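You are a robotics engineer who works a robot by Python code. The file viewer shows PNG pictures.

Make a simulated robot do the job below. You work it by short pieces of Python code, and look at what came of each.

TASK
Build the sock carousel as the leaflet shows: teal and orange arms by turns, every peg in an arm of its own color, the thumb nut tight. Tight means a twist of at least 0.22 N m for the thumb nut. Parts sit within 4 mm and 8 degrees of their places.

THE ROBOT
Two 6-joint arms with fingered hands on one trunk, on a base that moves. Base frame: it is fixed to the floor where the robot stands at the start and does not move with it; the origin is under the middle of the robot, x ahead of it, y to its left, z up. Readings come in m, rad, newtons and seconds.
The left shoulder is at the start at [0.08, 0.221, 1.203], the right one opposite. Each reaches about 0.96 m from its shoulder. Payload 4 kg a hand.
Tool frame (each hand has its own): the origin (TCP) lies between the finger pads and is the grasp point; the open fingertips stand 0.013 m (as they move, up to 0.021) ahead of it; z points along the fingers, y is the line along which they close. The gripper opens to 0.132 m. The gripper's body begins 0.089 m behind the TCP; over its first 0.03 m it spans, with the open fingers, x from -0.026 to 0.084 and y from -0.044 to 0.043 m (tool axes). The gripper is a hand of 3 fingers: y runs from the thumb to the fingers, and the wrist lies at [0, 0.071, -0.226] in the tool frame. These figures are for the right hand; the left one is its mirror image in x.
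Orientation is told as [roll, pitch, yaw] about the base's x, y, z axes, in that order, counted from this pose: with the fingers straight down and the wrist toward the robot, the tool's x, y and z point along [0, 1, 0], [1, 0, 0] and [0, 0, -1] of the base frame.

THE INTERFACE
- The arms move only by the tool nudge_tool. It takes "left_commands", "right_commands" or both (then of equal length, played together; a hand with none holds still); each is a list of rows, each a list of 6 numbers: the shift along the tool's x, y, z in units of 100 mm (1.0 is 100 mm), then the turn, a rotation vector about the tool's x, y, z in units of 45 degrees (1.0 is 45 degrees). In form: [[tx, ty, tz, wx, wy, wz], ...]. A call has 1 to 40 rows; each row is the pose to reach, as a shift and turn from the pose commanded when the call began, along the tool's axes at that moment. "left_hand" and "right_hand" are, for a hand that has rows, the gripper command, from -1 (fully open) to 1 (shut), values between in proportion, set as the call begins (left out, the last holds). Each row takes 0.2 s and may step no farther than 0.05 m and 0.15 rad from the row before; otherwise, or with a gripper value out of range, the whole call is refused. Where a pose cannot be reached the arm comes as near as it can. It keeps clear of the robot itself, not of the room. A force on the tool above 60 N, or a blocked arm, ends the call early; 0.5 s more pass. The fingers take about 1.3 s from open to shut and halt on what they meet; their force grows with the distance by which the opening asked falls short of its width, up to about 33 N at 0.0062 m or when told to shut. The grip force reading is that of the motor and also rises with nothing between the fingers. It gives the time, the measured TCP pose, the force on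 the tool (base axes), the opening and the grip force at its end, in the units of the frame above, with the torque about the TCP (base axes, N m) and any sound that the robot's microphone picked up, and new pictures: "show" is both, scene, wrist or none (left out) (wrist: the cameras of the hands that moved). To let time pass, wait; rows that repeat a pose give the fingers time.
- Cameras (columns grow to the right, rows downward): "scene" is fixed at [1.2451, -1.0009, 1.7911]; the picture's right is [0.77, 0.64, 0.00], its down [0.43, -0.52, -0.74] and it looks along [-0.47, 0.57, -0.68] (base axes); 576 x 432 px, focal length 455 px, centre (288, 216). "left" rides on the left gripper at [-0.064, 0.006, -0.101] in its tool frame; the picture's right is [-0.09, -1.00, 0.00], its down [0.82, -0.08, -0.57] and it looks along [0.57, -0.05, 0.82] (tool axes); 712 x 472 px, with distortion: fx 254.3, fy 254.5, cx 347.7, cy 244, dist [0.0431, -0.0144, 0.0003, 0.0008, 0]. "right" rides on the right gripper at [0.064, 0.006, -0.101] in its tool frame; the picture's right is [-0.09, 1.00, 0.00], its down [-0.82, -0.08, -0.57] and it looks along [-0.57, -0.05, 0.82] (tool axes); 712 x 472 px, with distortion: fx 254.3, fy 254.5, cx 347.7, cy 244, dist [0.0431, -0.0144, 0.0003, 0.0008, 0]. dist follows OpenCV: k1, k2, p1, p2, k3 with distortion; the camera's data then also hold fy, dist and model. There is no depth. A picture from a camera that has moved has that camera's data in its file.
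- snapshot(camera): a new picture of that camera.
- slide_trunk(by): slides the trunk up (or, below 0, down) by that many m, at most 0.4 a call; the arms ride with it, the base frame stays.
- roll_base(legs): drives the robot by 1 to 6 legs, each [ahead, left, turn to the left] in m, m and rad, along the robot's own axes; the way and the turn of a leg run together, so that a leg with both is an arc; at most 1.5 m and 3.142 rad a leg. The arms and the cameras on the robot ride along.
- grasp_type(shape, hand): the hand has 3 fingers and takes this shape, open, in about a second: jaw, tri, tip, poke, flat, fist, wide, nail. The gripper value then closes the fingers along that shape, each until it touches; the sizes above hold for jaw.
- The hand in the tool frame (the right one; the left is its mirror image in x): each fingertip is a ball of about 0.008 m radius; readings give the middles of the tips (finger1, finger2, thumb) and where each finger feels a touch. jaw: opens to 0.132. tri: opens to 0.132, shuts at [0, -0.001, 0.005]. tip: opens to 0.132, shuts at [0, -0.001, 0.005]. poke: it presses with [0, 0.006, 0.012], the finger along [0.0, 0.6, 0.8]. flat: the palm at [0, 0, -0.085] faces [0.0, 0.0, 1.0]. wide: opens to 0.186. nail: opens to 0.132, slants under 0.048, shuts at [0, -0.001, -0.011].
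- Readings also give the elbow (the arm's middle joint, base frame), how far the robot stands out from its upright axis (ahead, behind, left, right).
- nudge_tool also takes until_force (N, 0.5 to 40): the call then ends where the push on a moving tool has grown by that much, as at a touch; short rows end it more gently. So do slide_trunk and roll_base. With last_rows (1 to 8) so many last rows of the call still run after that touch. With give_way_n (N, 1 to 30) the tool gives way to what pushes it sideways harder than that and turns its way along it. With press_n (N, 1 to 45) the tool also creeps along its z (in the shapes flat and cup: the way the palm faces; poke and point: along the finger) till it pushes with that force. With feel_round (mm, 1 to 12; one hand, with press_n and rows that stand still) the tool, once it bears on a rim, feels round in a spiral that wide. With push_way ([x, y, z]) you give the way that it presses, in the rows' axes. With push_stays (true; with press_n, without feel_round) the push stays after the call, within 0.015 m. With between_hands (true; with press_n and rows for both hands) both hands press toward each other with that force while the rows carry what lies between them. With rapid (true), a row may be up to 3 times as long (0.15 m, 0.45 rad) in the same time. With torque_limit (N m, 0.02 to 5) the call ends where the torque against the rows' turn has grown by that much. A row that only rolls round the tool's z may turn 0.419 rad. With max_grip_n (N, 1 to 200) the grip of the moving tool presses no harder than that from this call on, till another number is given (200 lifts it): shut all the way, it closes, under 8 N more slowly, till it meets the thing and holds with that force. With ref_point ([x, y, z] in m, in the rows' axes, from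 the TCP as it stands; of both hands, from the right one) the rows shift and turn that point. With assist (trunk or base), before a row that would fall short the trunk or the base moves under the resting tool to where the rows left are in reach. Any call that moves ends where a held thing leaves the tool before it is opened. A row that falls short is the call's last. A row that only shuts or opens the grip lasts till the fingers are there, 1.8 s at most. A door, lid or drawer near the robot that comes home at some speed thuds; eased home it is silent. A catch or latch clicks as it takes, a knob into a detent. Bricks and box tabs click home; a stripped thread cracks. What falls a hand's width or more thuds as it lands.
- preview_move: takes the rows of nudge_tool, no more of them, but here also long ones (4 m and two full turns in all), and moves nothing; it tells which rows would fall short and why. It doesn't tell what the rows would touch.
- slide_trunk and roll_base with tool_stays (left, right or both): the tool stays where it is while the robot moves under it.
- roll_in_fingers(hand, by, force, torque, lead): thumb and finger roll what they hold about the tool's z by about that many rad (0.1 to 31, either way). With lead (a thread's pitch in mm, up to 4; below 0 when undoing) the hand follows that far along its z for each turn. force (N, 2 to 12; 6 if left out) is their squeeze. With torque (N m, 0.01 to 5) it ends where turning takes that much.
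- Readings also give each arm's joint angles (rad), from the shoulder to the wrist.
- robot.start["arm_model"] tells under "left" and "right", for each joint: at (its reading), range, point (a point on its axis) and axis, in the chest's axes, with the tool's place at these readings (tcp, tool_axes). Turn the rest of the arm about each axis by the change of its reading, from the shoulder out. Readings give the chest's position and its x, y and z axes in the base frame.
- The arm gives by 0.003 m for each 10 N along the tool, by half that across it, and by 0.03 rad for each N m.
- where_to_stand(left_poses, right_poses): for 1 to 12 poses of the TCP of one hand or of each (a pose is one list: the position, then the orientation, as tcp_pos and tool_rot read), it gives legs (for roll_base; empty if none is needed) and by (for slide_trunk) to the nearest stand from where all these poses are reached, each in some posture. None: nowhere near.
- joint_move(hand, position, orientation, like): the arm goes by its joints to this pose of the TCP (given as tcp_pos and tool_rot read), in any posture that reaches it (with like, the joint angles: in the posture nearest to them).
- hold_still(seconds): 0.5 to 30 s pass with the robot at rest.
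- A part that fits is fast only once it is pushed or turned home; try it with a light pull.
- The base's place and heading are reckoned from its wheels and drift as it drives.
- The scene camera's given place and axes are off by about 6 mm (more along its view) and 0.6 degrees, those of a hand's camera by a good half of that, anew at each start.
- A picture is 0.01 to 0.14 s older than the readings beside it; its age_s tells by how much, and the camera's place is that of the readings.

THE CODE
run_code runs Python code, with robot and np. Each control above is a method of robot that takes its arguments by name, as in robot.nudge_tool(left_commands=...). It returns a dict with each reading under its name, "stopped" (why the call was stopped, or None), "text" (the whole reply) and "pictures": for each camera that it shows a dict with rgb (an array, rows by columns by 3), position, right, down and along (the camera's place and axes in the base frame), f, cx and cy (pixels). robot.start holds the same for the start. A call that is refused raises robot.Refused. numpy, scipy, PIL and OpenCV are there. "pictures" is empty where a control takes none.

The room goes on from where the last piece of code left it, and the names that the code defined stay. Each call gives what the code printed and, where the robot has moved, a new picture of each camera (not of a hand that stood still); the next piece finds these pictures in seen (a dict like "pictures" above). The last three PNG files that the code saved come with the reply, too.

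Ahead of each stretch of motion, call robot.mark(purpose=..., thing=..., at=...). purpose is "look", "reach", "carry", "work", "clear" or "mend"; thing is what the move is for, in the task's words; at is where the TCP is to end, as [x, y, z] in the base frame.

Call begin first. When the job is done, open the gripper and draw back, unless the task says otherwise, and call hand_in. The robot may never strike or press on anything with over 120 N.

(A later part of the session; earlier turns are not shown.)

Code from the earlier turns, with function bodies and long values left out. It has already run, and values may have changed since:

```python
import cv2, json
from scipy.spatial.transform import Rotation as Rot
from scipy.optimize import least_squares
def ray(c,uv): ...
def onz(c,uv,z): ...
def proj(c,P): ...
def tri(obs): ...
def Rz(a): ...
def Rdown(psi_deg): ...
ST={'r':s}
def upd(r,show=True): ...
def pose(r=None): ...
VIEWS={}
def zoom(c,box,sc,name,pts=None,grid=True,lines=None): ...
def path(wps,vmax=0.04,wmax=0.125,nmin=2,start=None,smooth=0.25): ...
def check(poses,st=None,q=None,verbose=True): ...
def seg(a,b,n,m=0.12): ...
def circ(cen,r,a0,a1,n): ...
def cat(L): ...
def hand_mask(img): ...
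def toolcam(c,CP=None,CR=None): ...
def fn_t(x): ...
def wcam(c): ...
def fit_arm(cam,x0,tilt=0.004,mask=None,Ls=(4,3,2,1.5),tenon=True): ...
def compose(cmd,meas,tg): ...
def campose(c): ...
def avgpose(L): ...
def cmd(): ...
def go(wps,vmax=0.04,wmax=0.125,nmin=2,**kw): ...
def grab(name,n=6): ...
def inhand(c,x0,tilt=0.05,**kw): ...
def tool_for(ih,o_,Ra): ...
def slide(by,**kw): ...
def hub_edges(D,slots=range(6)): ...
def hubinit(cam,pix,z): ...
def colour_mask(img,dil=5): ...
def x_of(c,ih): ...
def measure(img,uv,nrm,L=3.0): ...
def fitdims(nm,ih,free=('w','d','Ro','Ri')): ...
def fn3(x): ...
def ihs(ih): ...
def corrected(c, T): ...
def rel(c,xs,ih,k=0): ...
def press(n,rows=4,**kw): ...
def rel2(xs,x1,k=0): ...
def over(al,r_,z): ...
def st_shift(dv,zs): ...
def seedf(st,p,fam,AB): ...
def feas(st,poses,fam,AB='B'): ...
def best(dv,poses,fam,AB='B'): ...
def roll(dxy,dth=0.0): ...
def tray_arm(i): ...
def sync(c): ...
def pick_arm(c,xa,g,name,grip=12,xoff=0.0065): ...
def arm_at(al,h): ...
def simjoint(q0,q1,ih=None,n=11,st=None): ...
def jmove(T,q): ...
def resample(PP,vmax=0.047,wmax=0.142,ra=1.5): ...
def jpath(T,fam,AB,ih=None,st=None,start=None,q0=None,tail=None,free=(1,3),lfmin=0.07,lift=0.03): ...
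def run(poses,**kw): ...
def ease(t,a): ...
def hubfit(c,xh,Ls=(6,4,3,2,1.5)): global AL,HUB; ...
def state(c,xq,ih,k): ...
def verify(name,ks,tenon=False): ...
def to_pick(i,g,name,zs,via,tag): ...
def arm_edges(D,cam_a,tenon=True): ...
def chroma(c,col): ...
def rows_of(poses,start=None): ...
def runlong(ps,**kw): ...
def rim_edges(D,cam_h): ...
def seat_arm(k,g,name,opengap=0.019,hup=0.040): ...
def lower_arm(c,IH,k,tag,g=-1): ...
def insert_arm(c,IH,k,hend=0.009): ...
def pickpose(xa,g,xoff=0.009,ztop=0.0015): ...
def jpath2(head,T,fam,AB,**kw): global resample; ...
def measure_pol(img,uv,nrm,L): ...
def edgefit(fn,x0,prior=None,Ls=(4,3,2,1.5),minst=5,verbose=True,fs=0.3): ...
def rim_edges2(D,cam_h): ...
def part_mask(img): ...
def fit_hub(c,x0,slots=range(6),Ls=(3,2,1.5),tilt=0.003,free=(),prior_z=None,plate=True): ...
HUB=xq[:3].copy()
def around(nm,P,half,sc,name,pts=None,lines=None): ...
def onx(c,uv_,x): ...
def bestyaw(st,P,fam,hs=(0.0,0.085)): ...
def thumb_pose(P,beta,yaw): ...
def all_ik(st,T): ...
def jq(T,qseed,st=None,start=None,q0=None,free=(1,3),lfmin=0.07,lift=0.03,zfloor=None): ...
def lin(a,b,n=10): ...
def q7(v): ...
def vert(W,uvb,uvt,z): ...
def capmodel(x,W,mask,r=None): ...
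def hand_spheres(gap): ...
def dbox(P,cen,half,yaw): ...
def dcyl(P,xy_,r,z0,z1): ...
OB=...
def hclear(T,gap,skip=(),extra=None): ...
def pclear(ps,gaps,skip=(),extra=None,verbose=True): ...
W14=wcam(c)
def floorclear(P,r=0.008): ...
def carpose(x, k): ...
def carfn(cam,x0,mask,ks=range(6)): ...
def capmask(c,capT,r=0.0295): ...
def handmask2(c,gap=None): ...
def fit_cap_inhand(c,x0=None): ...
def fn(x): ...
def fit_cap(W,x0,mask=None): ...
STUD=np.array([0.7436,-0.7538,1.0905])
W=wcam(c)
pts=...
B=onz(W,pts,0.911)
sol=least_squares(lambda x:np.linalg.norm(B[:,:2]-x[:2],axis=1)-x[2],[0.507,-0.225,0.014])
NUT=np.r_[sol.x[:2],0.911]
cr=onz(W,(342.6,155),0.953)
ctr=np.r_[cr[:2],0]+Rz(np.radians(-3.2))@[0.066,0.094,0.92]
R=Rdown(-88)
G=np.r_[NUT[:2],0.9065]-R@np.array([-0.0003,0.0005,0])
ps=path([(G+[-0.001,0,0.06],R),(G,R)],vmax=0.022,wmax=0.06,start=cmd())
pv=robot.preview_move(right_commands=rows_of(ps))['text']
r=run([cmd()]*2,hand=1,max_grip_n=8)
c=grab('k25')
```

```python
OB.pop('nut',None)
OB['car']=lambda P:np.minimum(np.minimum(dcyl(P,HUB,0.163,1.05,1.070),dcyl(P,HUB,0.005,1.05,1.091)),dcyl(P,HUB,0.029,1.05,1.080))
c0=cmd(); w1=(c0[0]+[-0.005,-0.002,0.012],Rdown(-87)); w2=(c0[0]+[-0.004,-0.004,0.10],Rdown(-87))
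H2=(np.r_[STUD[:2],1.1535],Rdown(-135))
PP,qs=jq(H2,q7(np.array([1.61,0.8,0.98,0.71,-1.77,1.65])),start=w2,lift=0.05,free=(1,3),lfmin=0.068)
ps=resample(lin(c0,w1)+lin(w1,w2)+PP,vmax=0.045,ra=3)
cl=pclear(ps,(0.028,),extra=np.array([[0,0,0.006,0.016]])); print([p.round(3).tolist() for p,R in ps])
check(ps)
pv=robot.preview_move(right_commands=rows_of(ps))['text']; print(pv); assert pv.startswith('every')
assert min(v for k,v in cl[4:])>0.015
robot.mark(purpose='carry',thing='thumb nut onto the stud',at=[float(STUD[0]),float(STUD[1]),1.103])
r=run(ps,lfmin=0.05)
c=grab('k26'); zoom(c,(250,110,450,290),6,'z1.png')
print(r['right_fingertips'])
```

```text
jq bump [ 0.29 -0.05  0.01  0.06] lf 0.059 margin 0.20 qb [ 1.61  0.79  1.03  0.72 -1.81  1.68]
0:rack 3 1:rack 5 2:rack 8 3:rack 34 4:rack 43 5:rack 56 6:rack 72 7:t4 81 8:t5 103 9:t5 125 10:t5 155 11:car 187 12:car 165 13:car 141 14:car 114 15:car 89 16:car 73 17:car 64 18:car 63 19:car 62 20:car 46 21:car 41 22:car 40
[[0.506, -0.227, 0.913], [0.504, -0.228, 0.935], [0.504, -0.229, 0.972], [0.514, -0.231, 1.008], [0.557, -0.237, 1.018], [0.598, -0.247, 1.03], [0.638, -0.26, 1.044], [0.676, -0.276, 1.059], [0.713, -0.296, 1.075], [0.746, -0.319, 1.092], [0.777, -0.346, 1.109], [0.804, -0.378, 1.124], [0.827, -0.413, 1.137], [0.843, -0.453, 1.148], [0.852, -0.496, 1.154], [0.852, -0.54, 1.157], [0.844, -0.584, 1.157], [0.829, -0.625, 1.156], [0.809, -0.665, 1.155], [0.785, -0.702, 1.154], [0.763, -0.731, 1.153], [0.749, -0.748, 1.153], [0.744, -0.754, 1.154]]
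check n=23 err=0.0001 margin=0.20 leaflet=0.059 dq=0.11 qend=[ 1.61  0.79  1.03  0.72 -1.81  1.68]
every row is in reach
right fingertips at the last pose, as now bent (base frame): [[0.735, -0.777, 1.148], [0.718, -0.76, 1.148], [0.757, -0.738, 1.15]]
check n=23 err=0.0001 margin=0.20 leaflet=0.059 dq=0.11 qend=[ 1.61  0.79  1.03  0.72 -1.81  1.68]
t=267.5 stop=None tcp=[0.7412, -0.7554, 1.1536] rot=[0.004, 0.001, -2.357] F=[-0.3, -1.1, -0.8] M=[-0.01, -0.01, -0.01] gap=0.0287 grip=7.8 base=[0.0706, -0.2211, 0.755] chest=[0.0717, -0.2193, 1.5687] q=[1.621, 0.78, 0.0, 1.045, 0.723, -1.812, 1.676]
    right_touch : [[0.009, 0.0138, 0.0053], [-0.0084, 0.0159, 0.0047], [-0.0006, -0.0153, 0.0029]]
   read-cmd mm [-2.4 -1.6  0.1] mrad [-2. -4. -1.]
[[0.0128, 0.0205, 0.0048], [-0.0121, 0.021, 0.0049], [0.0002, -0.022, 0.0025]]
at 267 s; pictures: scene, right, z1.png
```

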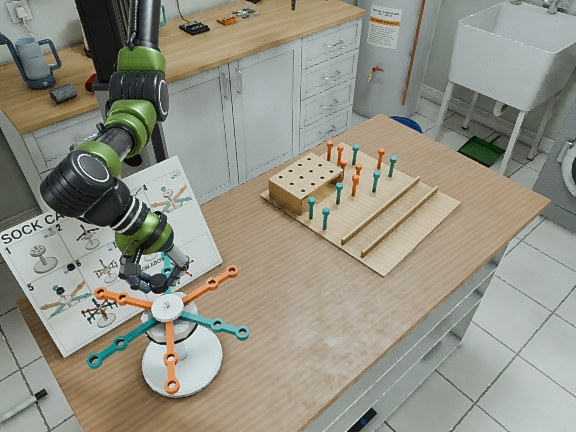

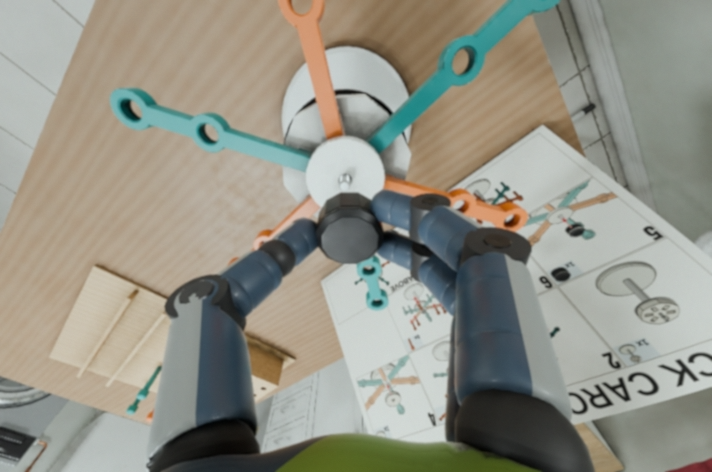

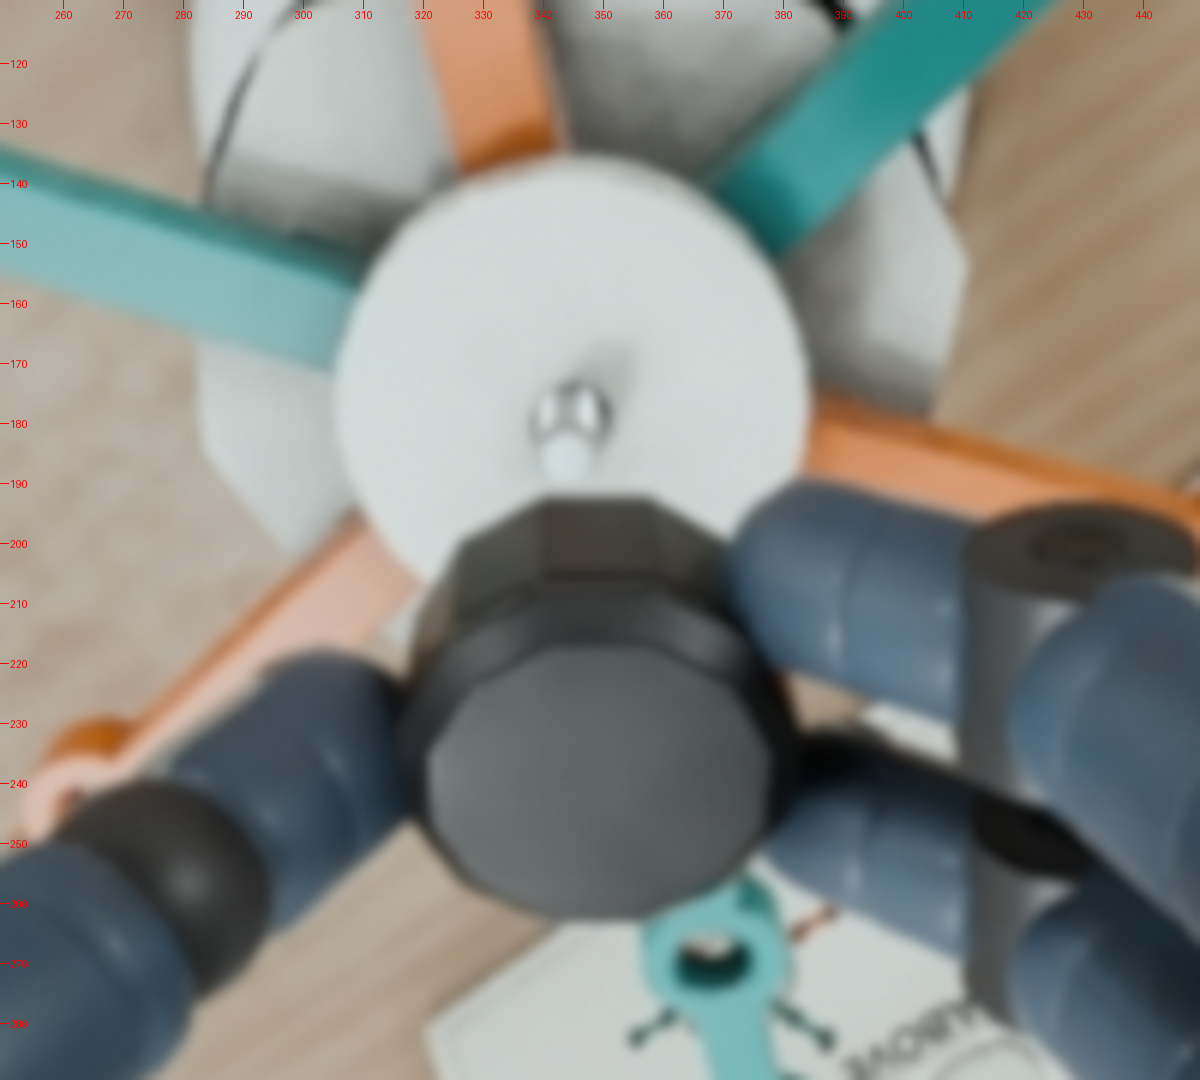

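```python
c=VIEWS['k26']; sync(c); W=wcam(c); ct=toolcam(c); hm=hand_mask(c['rgb'])
def nutfn(ct,hm):
    def fn(x):
        # x: bottom centre(3), tilt(2), spin, Rt, Rb, H
        R=Rot.from_rotvec([x[3],x[4],0]).as_matrix()@Rz(x[5]); a=np.radians(np.arange(13)*30-15)
        top=np.c_[x[6]*np.cos(a),x[6]*np.sin(a),-x[8]+0*a]; bot=np.c_[x[7]*np.cos(a),x[7]*np.sin(a),0*a]
        L=[seg(top[i],top[i+1],4,0.25) for i in range(12)]
        L+=[seg(bot[i%12],bot[(i+1)%12],5,0.25) for i in (11,0,1)]
        X,T=cat(L); return [(ct,X@R.T+x[:3],T@R.T,None)]
    return fn
x0=np.r_[0.0003,0.0005,0.017,0,0,0.08,0.0139,0.0162,0.022]
xn=edgefit(nutfn(ct,hm),x0,prior=lambda x:0.3*np.r_[(x[2]-0.017)/0.001,x[3:5]/0.03,(x[8]-0.0222)/0.0005],Ls=(3,2,1.5),minst=2); print(xn.round(4)); U1=ST['used']
nm_=np.zeros((472,712),np.uint8); cv2.fillConvexPoly(nm_,cv2.convexHull(U1.round().astype(np.int32)),1); nm_=cv2.dilate(nm_,np.ones((15,15),np.uint8))>0
xk2=fit_cap(W,np.r_[onz(W,(344.6,179),1.0795),0,0],mask=nm_|handmask2(c)); print('cap',xk2.round(4))
zoom(c,(290,120,410,275),7,'z1.png',pts=np.r_[U1,ST['used']])
v=ray(W,(343.8,185.8)); o=W['position']; t=(xk2[:2]-o[:2])@v[:2]/(v[:2]@v[:2]); print('stud top',o+v*t)
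print(tri([(W,(343.8,185.8)),(wcam(VIEWS['k21']),(347.4,208.5))]))
```

```text
sync [-2.4 -2.2  0. ]
fit n=63 med=0.12 in=0.87
[-0.0011  0.0001  0.0171  0.0104 -0.0021  0.0971  0.0138  0.0168  0.022 ]
fit n=81 med=0.17 in=0.99
cap [ 0.7435 -0.7551  1.0795  0.1387  0.1302]
stud top [ 0.7439 -0.7547  1.0928]
(array([ 0.744 , -0.7547,  1.0925]), [array([-0.1, -0.1]), array([0.2, 0.1])])
at 267 s; pictures: z1.png
```

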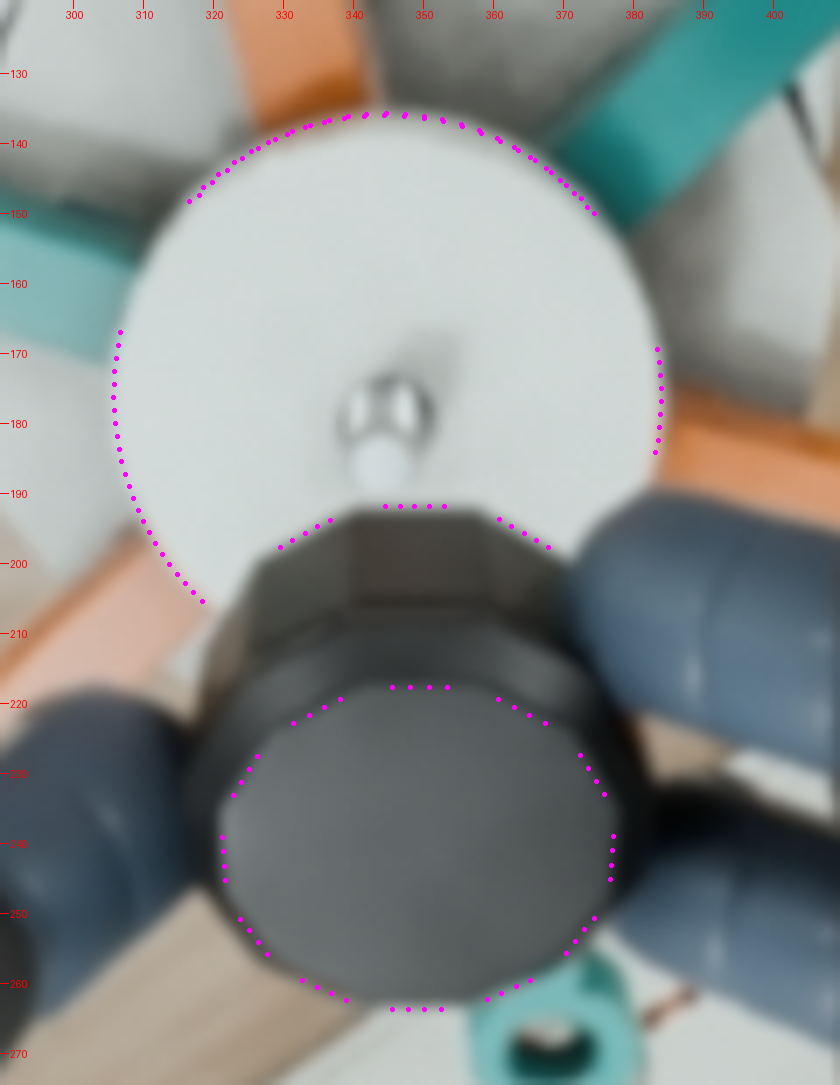

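```python
def fit_cap2(W,x0,mask=None,zs=0.001):
    a0=np.degrees(np.arctan2(*(W['position']-x0[:3])[1::-1]))
    def fn(x):
        out=[]
        for s_ in (1,-1):
            X,T=circ(x[:3],0.0284,a0+s_*85,a0+s_*180,40); out.append((W,X,T,mask))
        X,T=circ(x[:3]-[0,0,0.008],0.0284,a0-60,a0+60,40); out.append((W,X,T,mask))
        return out
    return edgefit(fn,x0[:3],Ls=(3,2,1.5),minst=3,prior=lambda x:0.3*np.r_[(x[2]-x0[2])/zs])
k26=fit_cap2(W,np.r_[0.7436,-0.7545,1.0795],mask=nm_|handmask2(c),zs=1); k21=fit_cap2(wcam(VIEWS['k21']),np.r_[0.7436,-0.7545,1.0795],zs=1); print(k26,k21)
STUD=onz(W,(343.8,185.8),k26[2]+0.0115); print(STUD, STUD-k26, onz(wcam(VIEWS['k21']),(347.4,208.5),k21[2]+0.0115)-k21)
nut_t=np.array([-0.0006,0.0002,0.0171]); Rw=Rdown(-135)@Rot.from_rotvec([-0.005,0,0]).as_matrix()
T=(np.r_[STUD[:2],1.0915+0.005]-Rw@nut_t,Rw)
r=go([corrected(c,T)],vmax=0.02)
c=grab('k27'); W=wcam(c)
k27=fit_cap2(W,k26,mask=nm_|handmask2(c),zs=1); print(k27)
zoom(c,(270,130,430,290),7,'z1.png',pts=ST['used'])
nw=c['tcp'][0]+c['tcp'][1]@nut_t; print('nut',nw,'nut-cap mm',((nw-k27)*1e3).round(2))
```

```text
fit n=66 med=0.12 in=1.00
fit n=120 med=0.10 in=0.99
[ 0.7428 -0.7543  1.0799] [ 0.7434 -0.7542  1.0799]
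[ 0.7436 -0.7543  1.0914] [0.0008 0.     0.0115] [0.0005 0.0001 0.0115]
check n=5 err=0.0000 margin=0.20 leaflet=0.105 dq=0.03 qend=[ 1.61  0.77  0.96  0.7  -1.73  1.62]
t=269.4 stop=None tcp=[0.7443, -0.7524, 1.1141] rot=[0.004, -0.004, -2.358] F=[0.2, 0.8, 0.3] M=[0.04, 0.04, -0.02] gap=0.0287 grip=8.3 base=[0.0706, -0.2211, 0.755] chest=[0.0717, -0.2193, 1.5687] q=[1.614, 0.764, 0.0, 0.962, 0.705, -1.731, 1.613]
    right_touch : [[0.009, 0.0143, 0.0046], [-0.0076, 0.0154, 0.0049], [-0.0013, -0.0155, 0.0032]]
   read-cmd mm [0.1 2.1 0.5] mrad [-2. -4. -2.]
fit n=25 med=0.21 in=0.80
[ 0.7432 -0.7554  1.0831]
nut [ 0.7436 -0.7543  1.0965] nut-cap mm [ 0.47  1.08 13.4 ]
at 269 s; pictures: scene, right, z1.png
```

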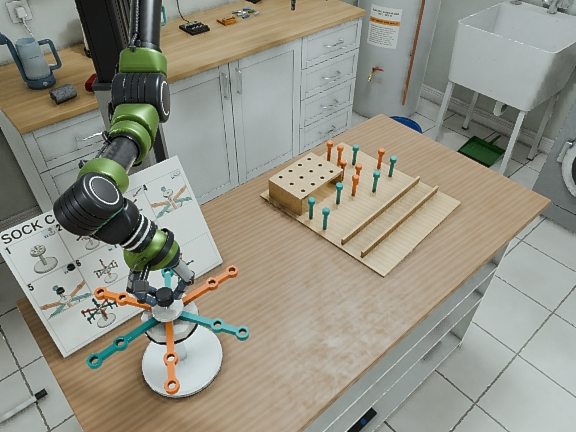

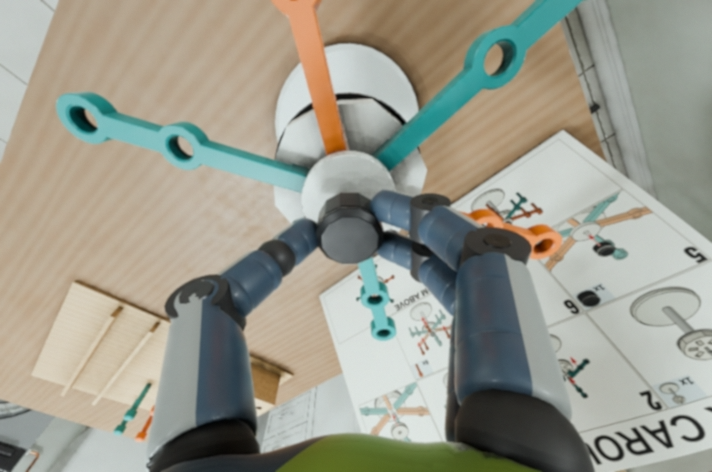

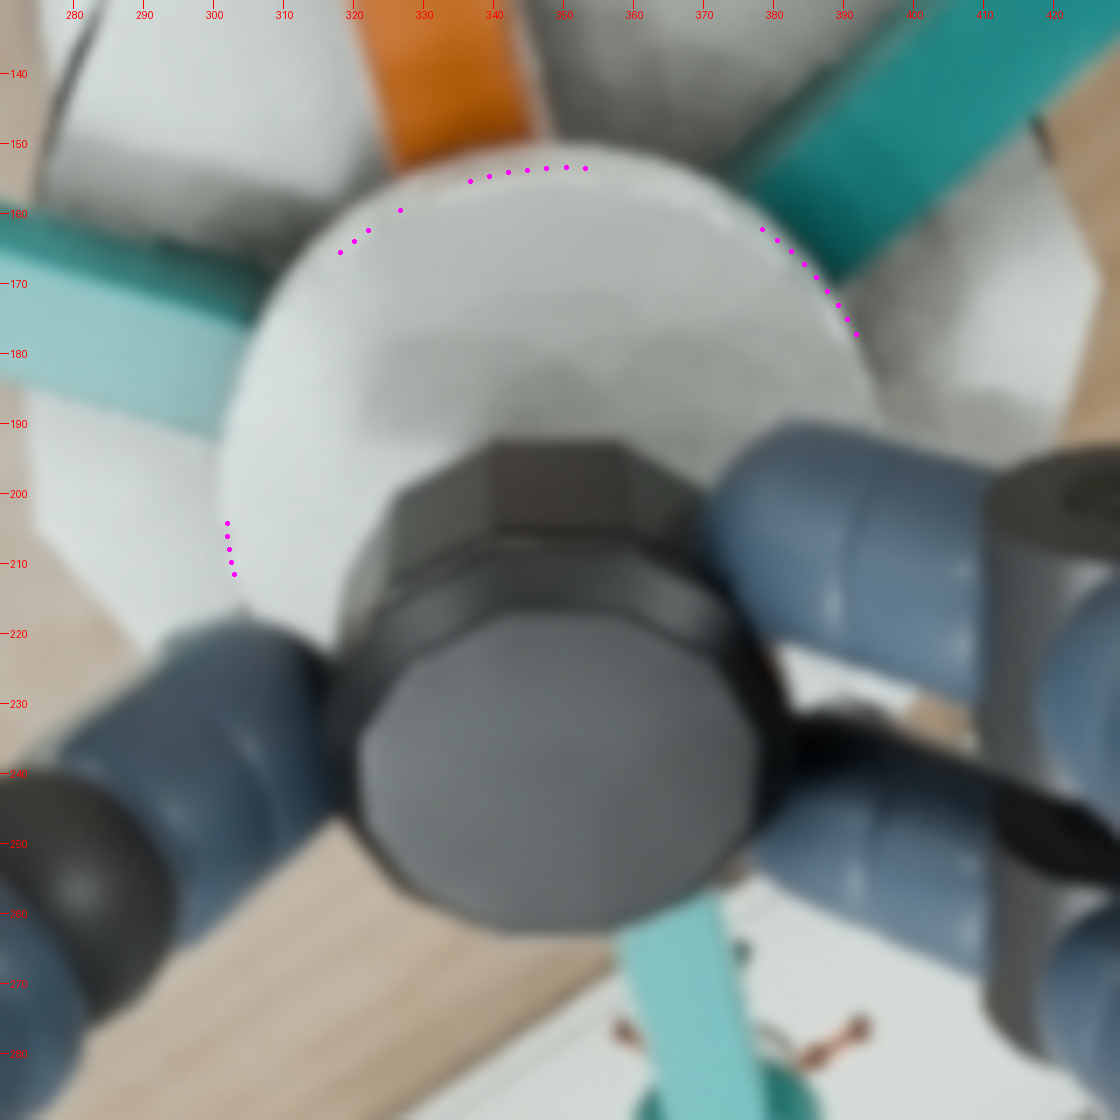

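```python
def fit_cap3(W,x0,mask=None,zs=0.001,Ls=(5,3,2,1.5)):
    d=W['position']-x0[:3]; a0=np.degrees(np.arctan2(d[1],d[0]))
    def fn(x):
        out=[]
        for s_ in (1,-1):
            X,T=circ(x[:3],0.0284,min(a0+s_*75,a0+s_*180),max(a0+s_*75,a0+s_*180),40); out.append((W,X,T,mask,POL))
        X,T=circ(x[:3]-[0,0,0.008],0.0284,a0-60,a0+60,60); out.append((W,X,T,mask,POL))
        return out
    return edgefit(fn,x0[:3],Ls=Ls,minst=6,prior=lambda x:0.3*np.r_[(x[2]-x0[2])/zs])
for POL in (1,-1):
    print('POL',POL)
    try:
        a=fit_cap3(wcam(VIEWS['k26']),k26,mask=nm_|handmask2(VIEWS['k26']),zs=0.0001)
        b=fit_cap3(W,k26+[0,-0.0015,-0.0003],mask=nm_|handmask2(c),zs=0.0001); print(a,b)
        zoom(c,(270,130,430,290),7,'z%d.png'%(POL+2),pts=ST['used'])
    except Exception as e: print(e)
B=np.r_[onz(W,np.array([(349,149.7),(326,154.5),(372,155),(388,169)]),1.0716),onz(W,np.array([(301,198)]),1.0796)]
print(least_squares(lambda x:np.linalg.norm(B[:,:2]-x,axis=1)-0.0284,[0.743,-0.755]).x)
```

```text
POL 1
fit n=90 med=0.14 in=1.00
fit n=69 med=0.09 in=0.97
[ 0.7429 -0.7544  1.0799] [ 0.7444 -0.7553  1.0796]
POL -1
fit n=26 med=0.38 in=0.69
fit n=31 med=0.16 in=0.94
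[ 0.7444 -0.7588  1.0799] [ 0.7422 -0.753   1.0796]
[ 0.7447 -0.7559]
at 269 s; pictures: z3.png, z1.png
```

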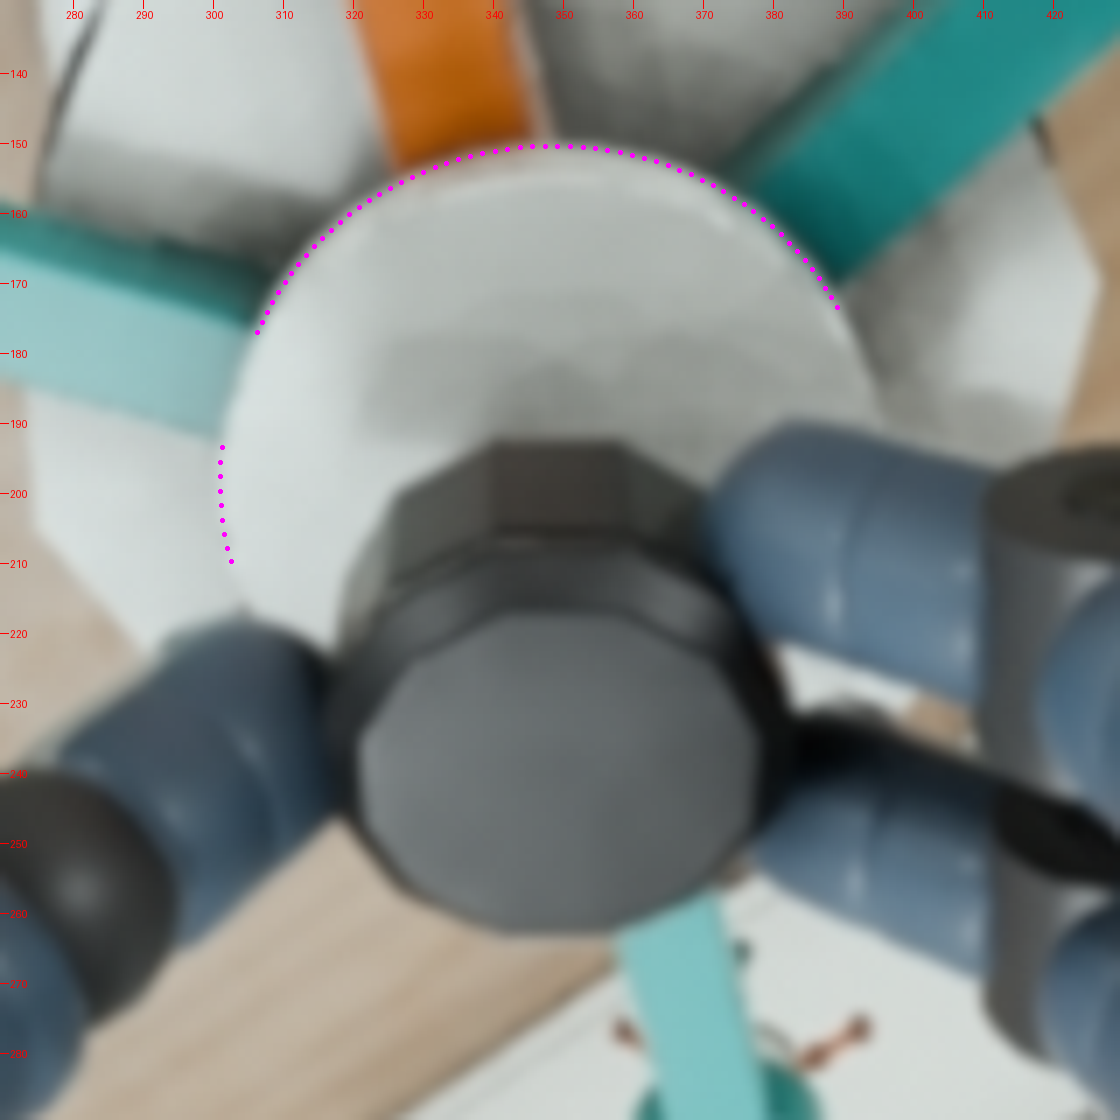

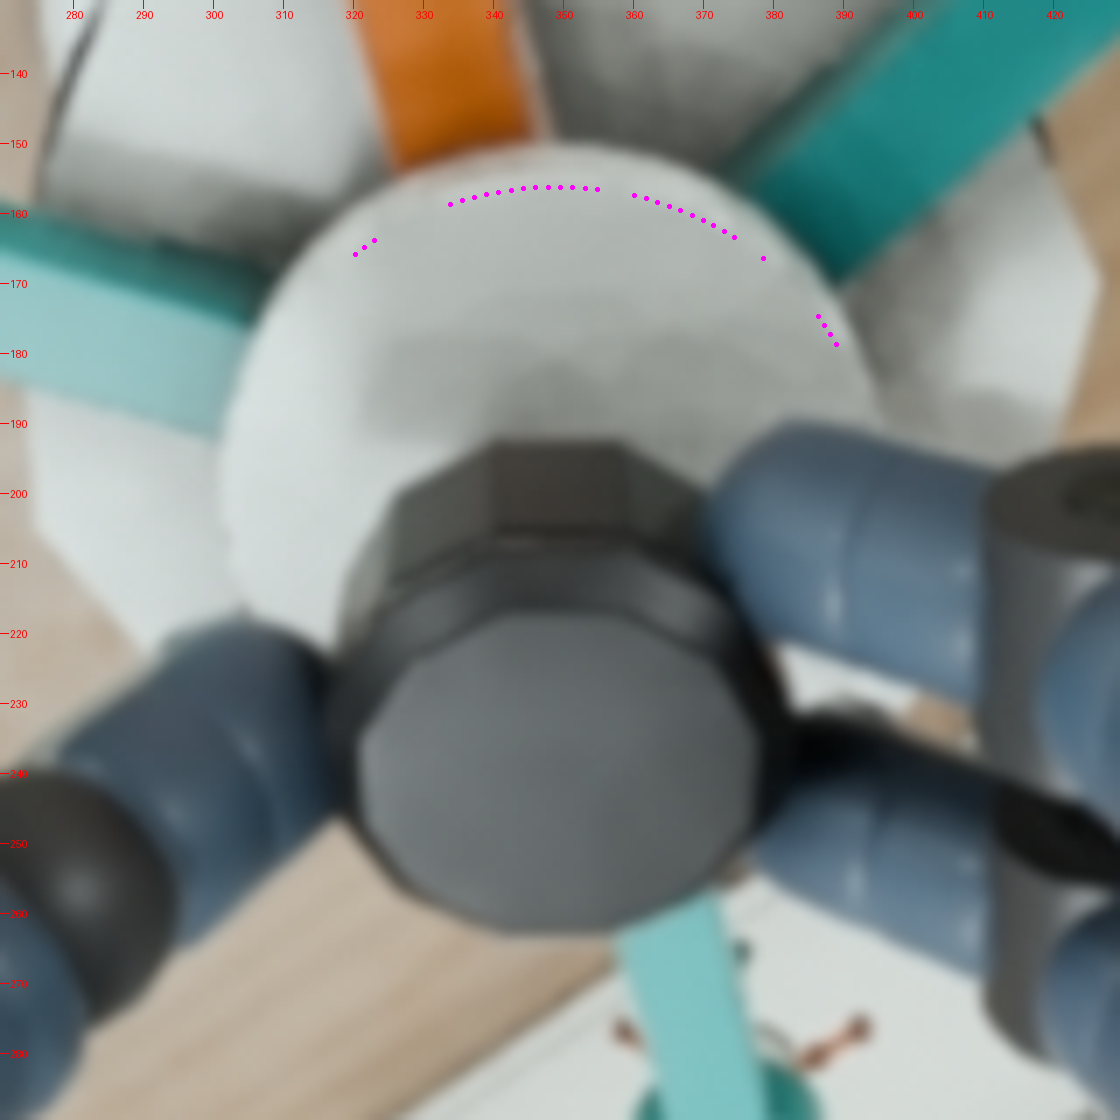

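```python
POL=1
c0=cmd(); d=np.array([0.0014,-0.0011,0])
ps=[(c0[0]+d*min(1,(i+1)/2)+[0,0,-z],c0[1]) for i,z in enumerate([0.001,0.002,0.0035,0.005,0.0065,0.008,0.0095,0.011,0.0125,0.014,0.0155,0.017])]
r=run(ps,until_force=3)
c=grab('k28'); W=wcam(c)
b=fit_cap3(W,np.r_[0.7444,-0.7553,1.0796],mask=nm_|handmask2(c),zs=0.0001)
zoom(c,(270,130,430,290),7,'z1.png',pts=ST['used'])
nw=c['tcp'][0]+c['tcp'][1]@nut_t; print('nut',nw,'nut-cap mm',((nw-b)*1e3).round(2))
```

```text
check n=12 err=0.0000 margin=0.26 leaflet=0.106 dq=0.01 qend=[ 1.61  0.78  0.9   0.7  -1.69  1.58]
t=272.3 stop=stopped in row 12 (right hand): the force on the tool changed by as much as was asked; the commanded pose now lies on the row's line, as far along as the tool got tcp=[0.7459, -0.7544, 1.0996] rot=[0.002, -0.006, -2.358] F=[-0.4, -1.6, -1.9] M=[-0.03, 0.02, 0.02] gap=0.0287 grip=8.5 base=[0.0706, -0.2211, 0.755] chest=[0.0721, -0.2193, 1.5701] q=[1.613, 0.768, 0.0, 0.913, 0.7, -1.698, 1.587]
    right_touch : [[0.0092, 0.0155, 0.0055], [-0.0072, 0.0159, 0.0045], [-0.001, -0.0139, 0.0023]]
    stopped in row 12 (right hand) : the force on the tool changed by as much as was asked; the commanded pose now lies on the row's line, as far along as the tool got
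   read-cmd mm [0.3 1.2 0. ] mrad [-2. -1. -2.]
fit n=60 med=0.10 in=1.00
nut [ 0.745  -0.7554  1.0825] nut-cap mm [0.39 0.61 2.91]
at 272 s; pictures: scene, right, z1.png
```

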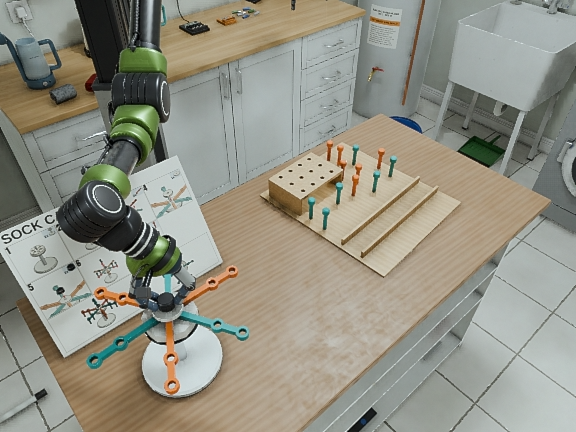

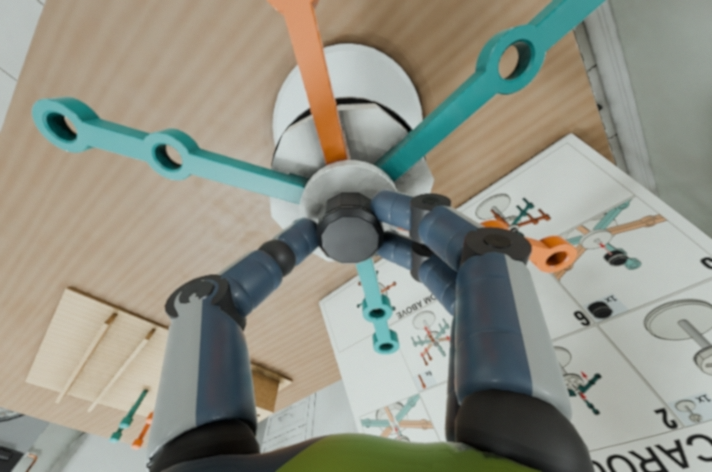

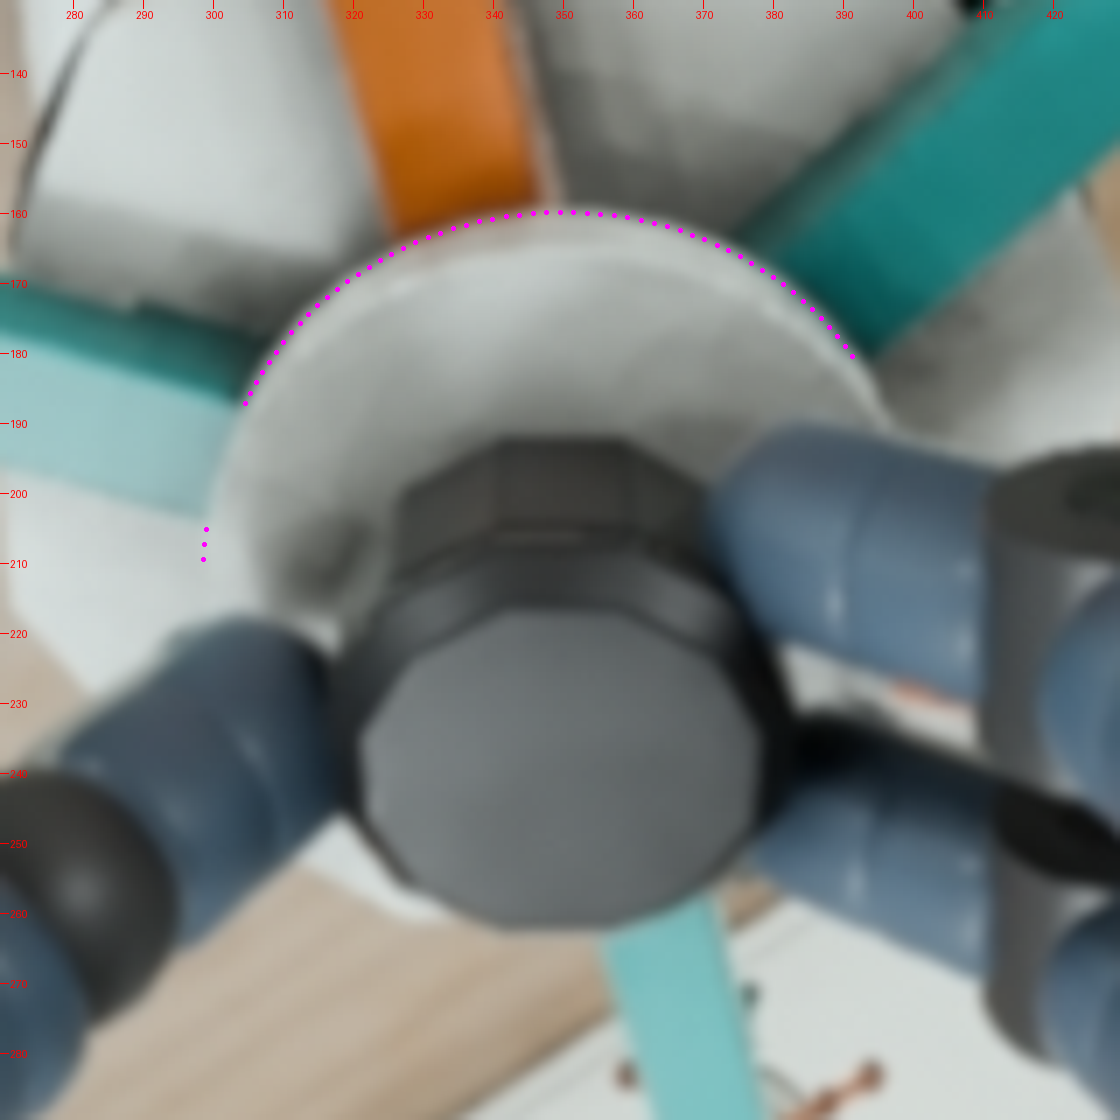

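```python
print(ST['r']['text'][-500:])
c0=cmd(); ax=c0[0]+c0[1]@nut_t
def turn_rows(c0,ax,deg,step=0.14,dz=0.0):
    n=max(2,int(np.ceil(abs(np.radians(deg))/step))); out=[]
    for i in range(1,n+1):
        M=Rz(np.radians(deg)*i/n); out.append((ax+M@(c0[0]-ax)+[0,0,dz*i/n],M@c0[1]))
    return out
ps=turn_rows(c0,ax,-65)
pv=robot.preview_move(right_commands=rows_of(ps))['text']; print(pv); assert pv.startswith('every')
robot.mark(purpose='work',thing='thumb nut: screw it tight',at=[float(c0[0][0]),float(c0[0][1]),1.096])
r=run(ps,press_n=3,torque_limit=0.2,max_grip_n=10)
print(r['text'][-500:])
c=grab('k29'); W=wcam(c)
b=fit_cap3(W,np.r_[0.7444,-0.7553,1.0796],mask=nm_|handmask2(c),zs=0.0001)
zoom(c,(270,130,430,290),7,'z1.png',pts=ST['used'])
nw=c['tcp'][0]+c['tcp'][1]@nut_t; print('nut',nw,'nut-cap mm',((nw-b)*1e3).round(2))
```

```text
1.3273]
right joints allow a turn about the tool's z of: [1.396, -0.698]
trunk travel left (down, up): [-0.822, 0.018]
robot x, y, heading: [0.0706, -0.2211, 0.755]
stands out: [0.616, 0.29, 0.704, 0.941]
chest position: [0.0721, -0.2193, 1.5701]
chest axes: [[0.7265, 0.6872, -0.0014], [-0.6872, 0.7265, 0.0012], [0.0018, 0.0001, 1.0]]
stopped in row 12 (right hand): the force on the tool changed by as much as was asked; the commanded pose now lies on the row's line, as far along as the tool got
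every row is in reach
right fingertips at the last pose, as now bent (base frame): [[0.722, -0.758, 1.095], [0.729, -0.735, 1.095], [0.766, -0.761, 1.097]]
check n=9 err=0.0000 margin=0.26 leaflet=0.049 dq=0.14 qend=[ 1.55  0.55  1.29  0.3  -1.21  2.68]
t=274.6 stop=None tcp=[0.7441, -0.7548, 1.0982] rot=[-0.002, 0.0, 2.789] F=[-0.5, -3.3, 3.2] M=[-0.05, -0.01, 0.04] gap=0.0278 grip=10.3 base=[0.0706, -0.2212, 0.755] chest=[0.0706, -0.2196, 1.5701] q=[1.553, 0.552, 0.0, 1.29, 0.304, -1.21, 2.684]
    right_touch : [[0.0089, 0.0144, 0.0053], [-0.0086, 0.0155, 0.0041], [-0.0006, -0.0152, 0.0043]]
   read-cmd mm [0. 0. 0.] mrad [ 0. -5. -4.]
44, 0.0053], [-0.0086, 0.0155, 0.0041], [-0.0006, -0.0152, 0.0043]]
right_joint angles: [1.553, 0.552, 0.0, 1.29, 0.304, -1.21, 2.684]
right_elbow: [0.4391, -0.4875, 1.2678]
right joints allow a turn about the tool's z of: [0.175, -1.745]
trunk travel left (down, up): [-0.822, 0.018]
robot x, y, heading: [0.0706, -0.2212, 0.755]
stands out: [0.616, 0.29, 0.705, 0.916]
chest position: [0.0706, -0.2196, 1.5701]
chest axes: [[0.7267, 0.687, -0.0011], [-0.687, 0.7267, 0.0005], [0.0011, 0.0003, 1.0]]
fit n=58 med=0.08 in=1.00
nut [ 0.7441 -0.7541  1.0811] nut-cap mm [1.21 1.13 1.51]
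at 275 s; pictures: scene, right, z1.png
```

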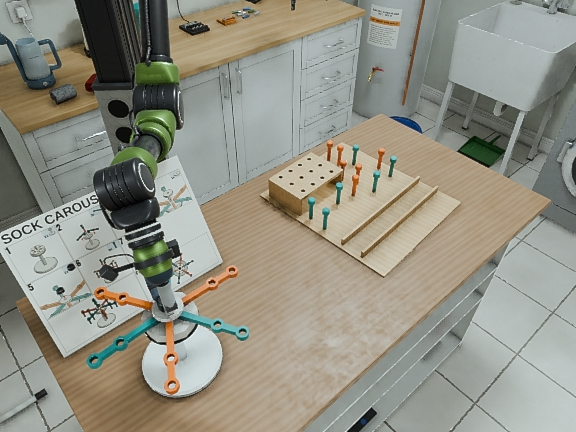

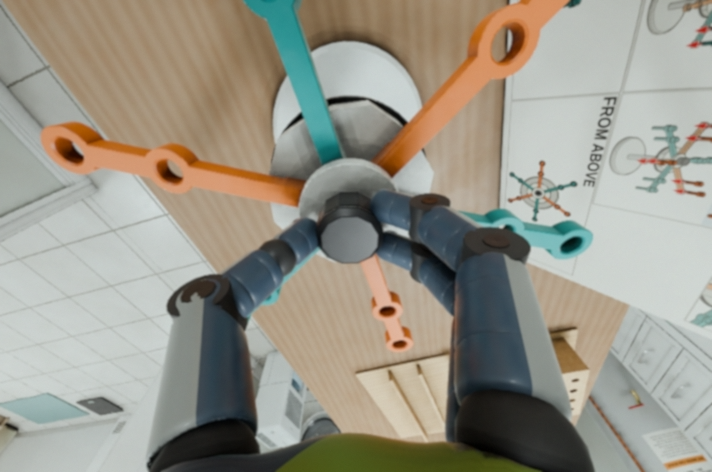

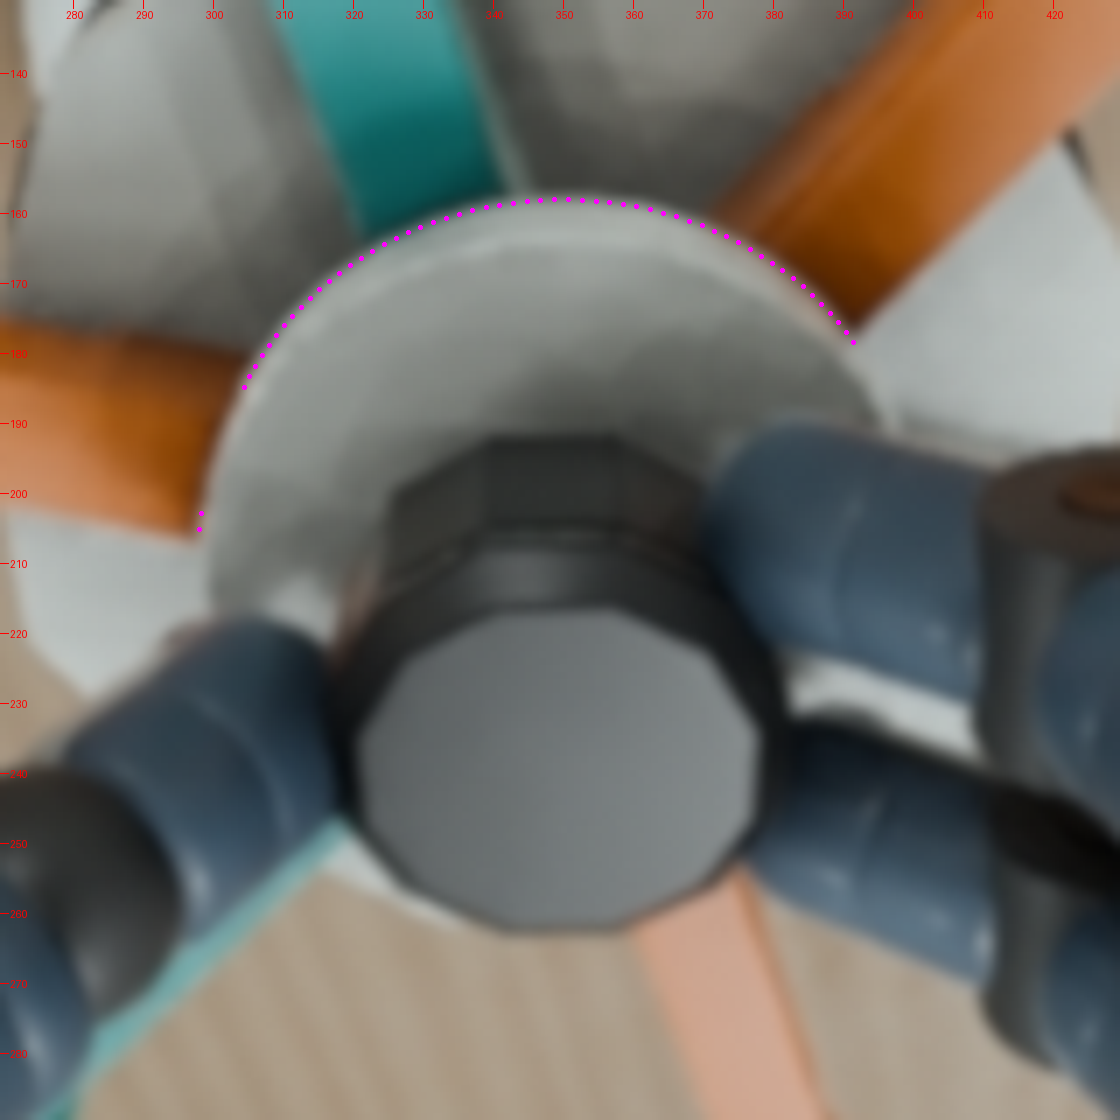

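```python
r=upd(robot.roll_in_fingers(hand='right',by=12.0,force=8,torque=0.30,lead=1.5))
print(r['text'])
ST['cmd']=pose()
c=grab('k30'); zoom(c,(270,130,430,290),7,'z1.png')
```

```text
t=336.4 stop=None tcp=[0.7446, -0.7544, 1.0977] rot=[-0.019, 0.007, 2.966] F=[-0.1, -0.1, 0.9] M=[0.02, 0.01, -0.02] gap=0.039 grip=0.1 base=[0.0706, -0.2211, 0.755] chest=[0.0714, -0.2199, 1.5701] q=[1.578, 0.567, 0.0, 1.257, 0.435, -1.262, 2.491]
    left_mean force : [0.11, -0.04, 0.05]
    right_mean force : [0.29, -0.22, -0.29]
    fingers rolled : 8.203
    strokes : 8
clock: 336.4
left_tcp_pos: [-0.0165, 0.6457, 1.1231]
left_tool_rot: [0.376, -0.34, 0.691]
left_ft_force: [-0.2, -0.3, -0.6]
left_mean force: [0.11, -0.04, 0.05]
left_moment: [0.04, -0.02, 0.03]
left_finger_gap: 0.1318
left_gripper_force: 0.0
left_shape: jaw
left_fingertips: [[-0.0123, 0.0742, 0.0046], [0.0125, 0.0736, 0.0056], [0.0002, -0.075, 0.0043]]
left_joint angles: [0.714, 0.611, 0.0, 1.248, -0.503, -1.888, -0.744]
left_elbow: [0.0002, 0.2421, 1.2845]
right_tcp_pos: [0.7446, -0.7544, 1.0977]
right_tool_rot: [-0.019, 0.007, 2.966]
right_ft_force: [-0.1, -0.1, 0.9]
right_mean force: [0.29, -0.22, -0.29]
right_moment: [0.02, 0.01, -0.02]
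right_finger_gap: 0.039
right_gripper_force: 0.1
right_shape: tip
right_fingertips: [[0.0119, 0.0268, 0.0046], [-0.0118, 0.0268, 0.0055], [-0.0002, -0.0292, 0.0044]]
right_joint angles: [1.578, 0.567, 0.0, 1.257, 0.435, -1.262, 2.491]
right_elbow: [0.4397, -0.4953, 1.2768]
trunk travel left (down, up): [-0.822, 0.018]
robot x, y, heading: [0.0706, -0.2211, 0.755]
stands out: [0.616, 0.29, 0.705, 0.913]
chest position: [0.0714, -0.2199, 1.5701]
chest axes: [[0.7265, 0.6872, -0.0016], [-0.6872, 0.7265, 0.0005], [0.0015, 0.0007, 1.0]]
fingers rolled: 8.203
strokes: 8
at 336 s; pictures: scene, right, z1.png
```

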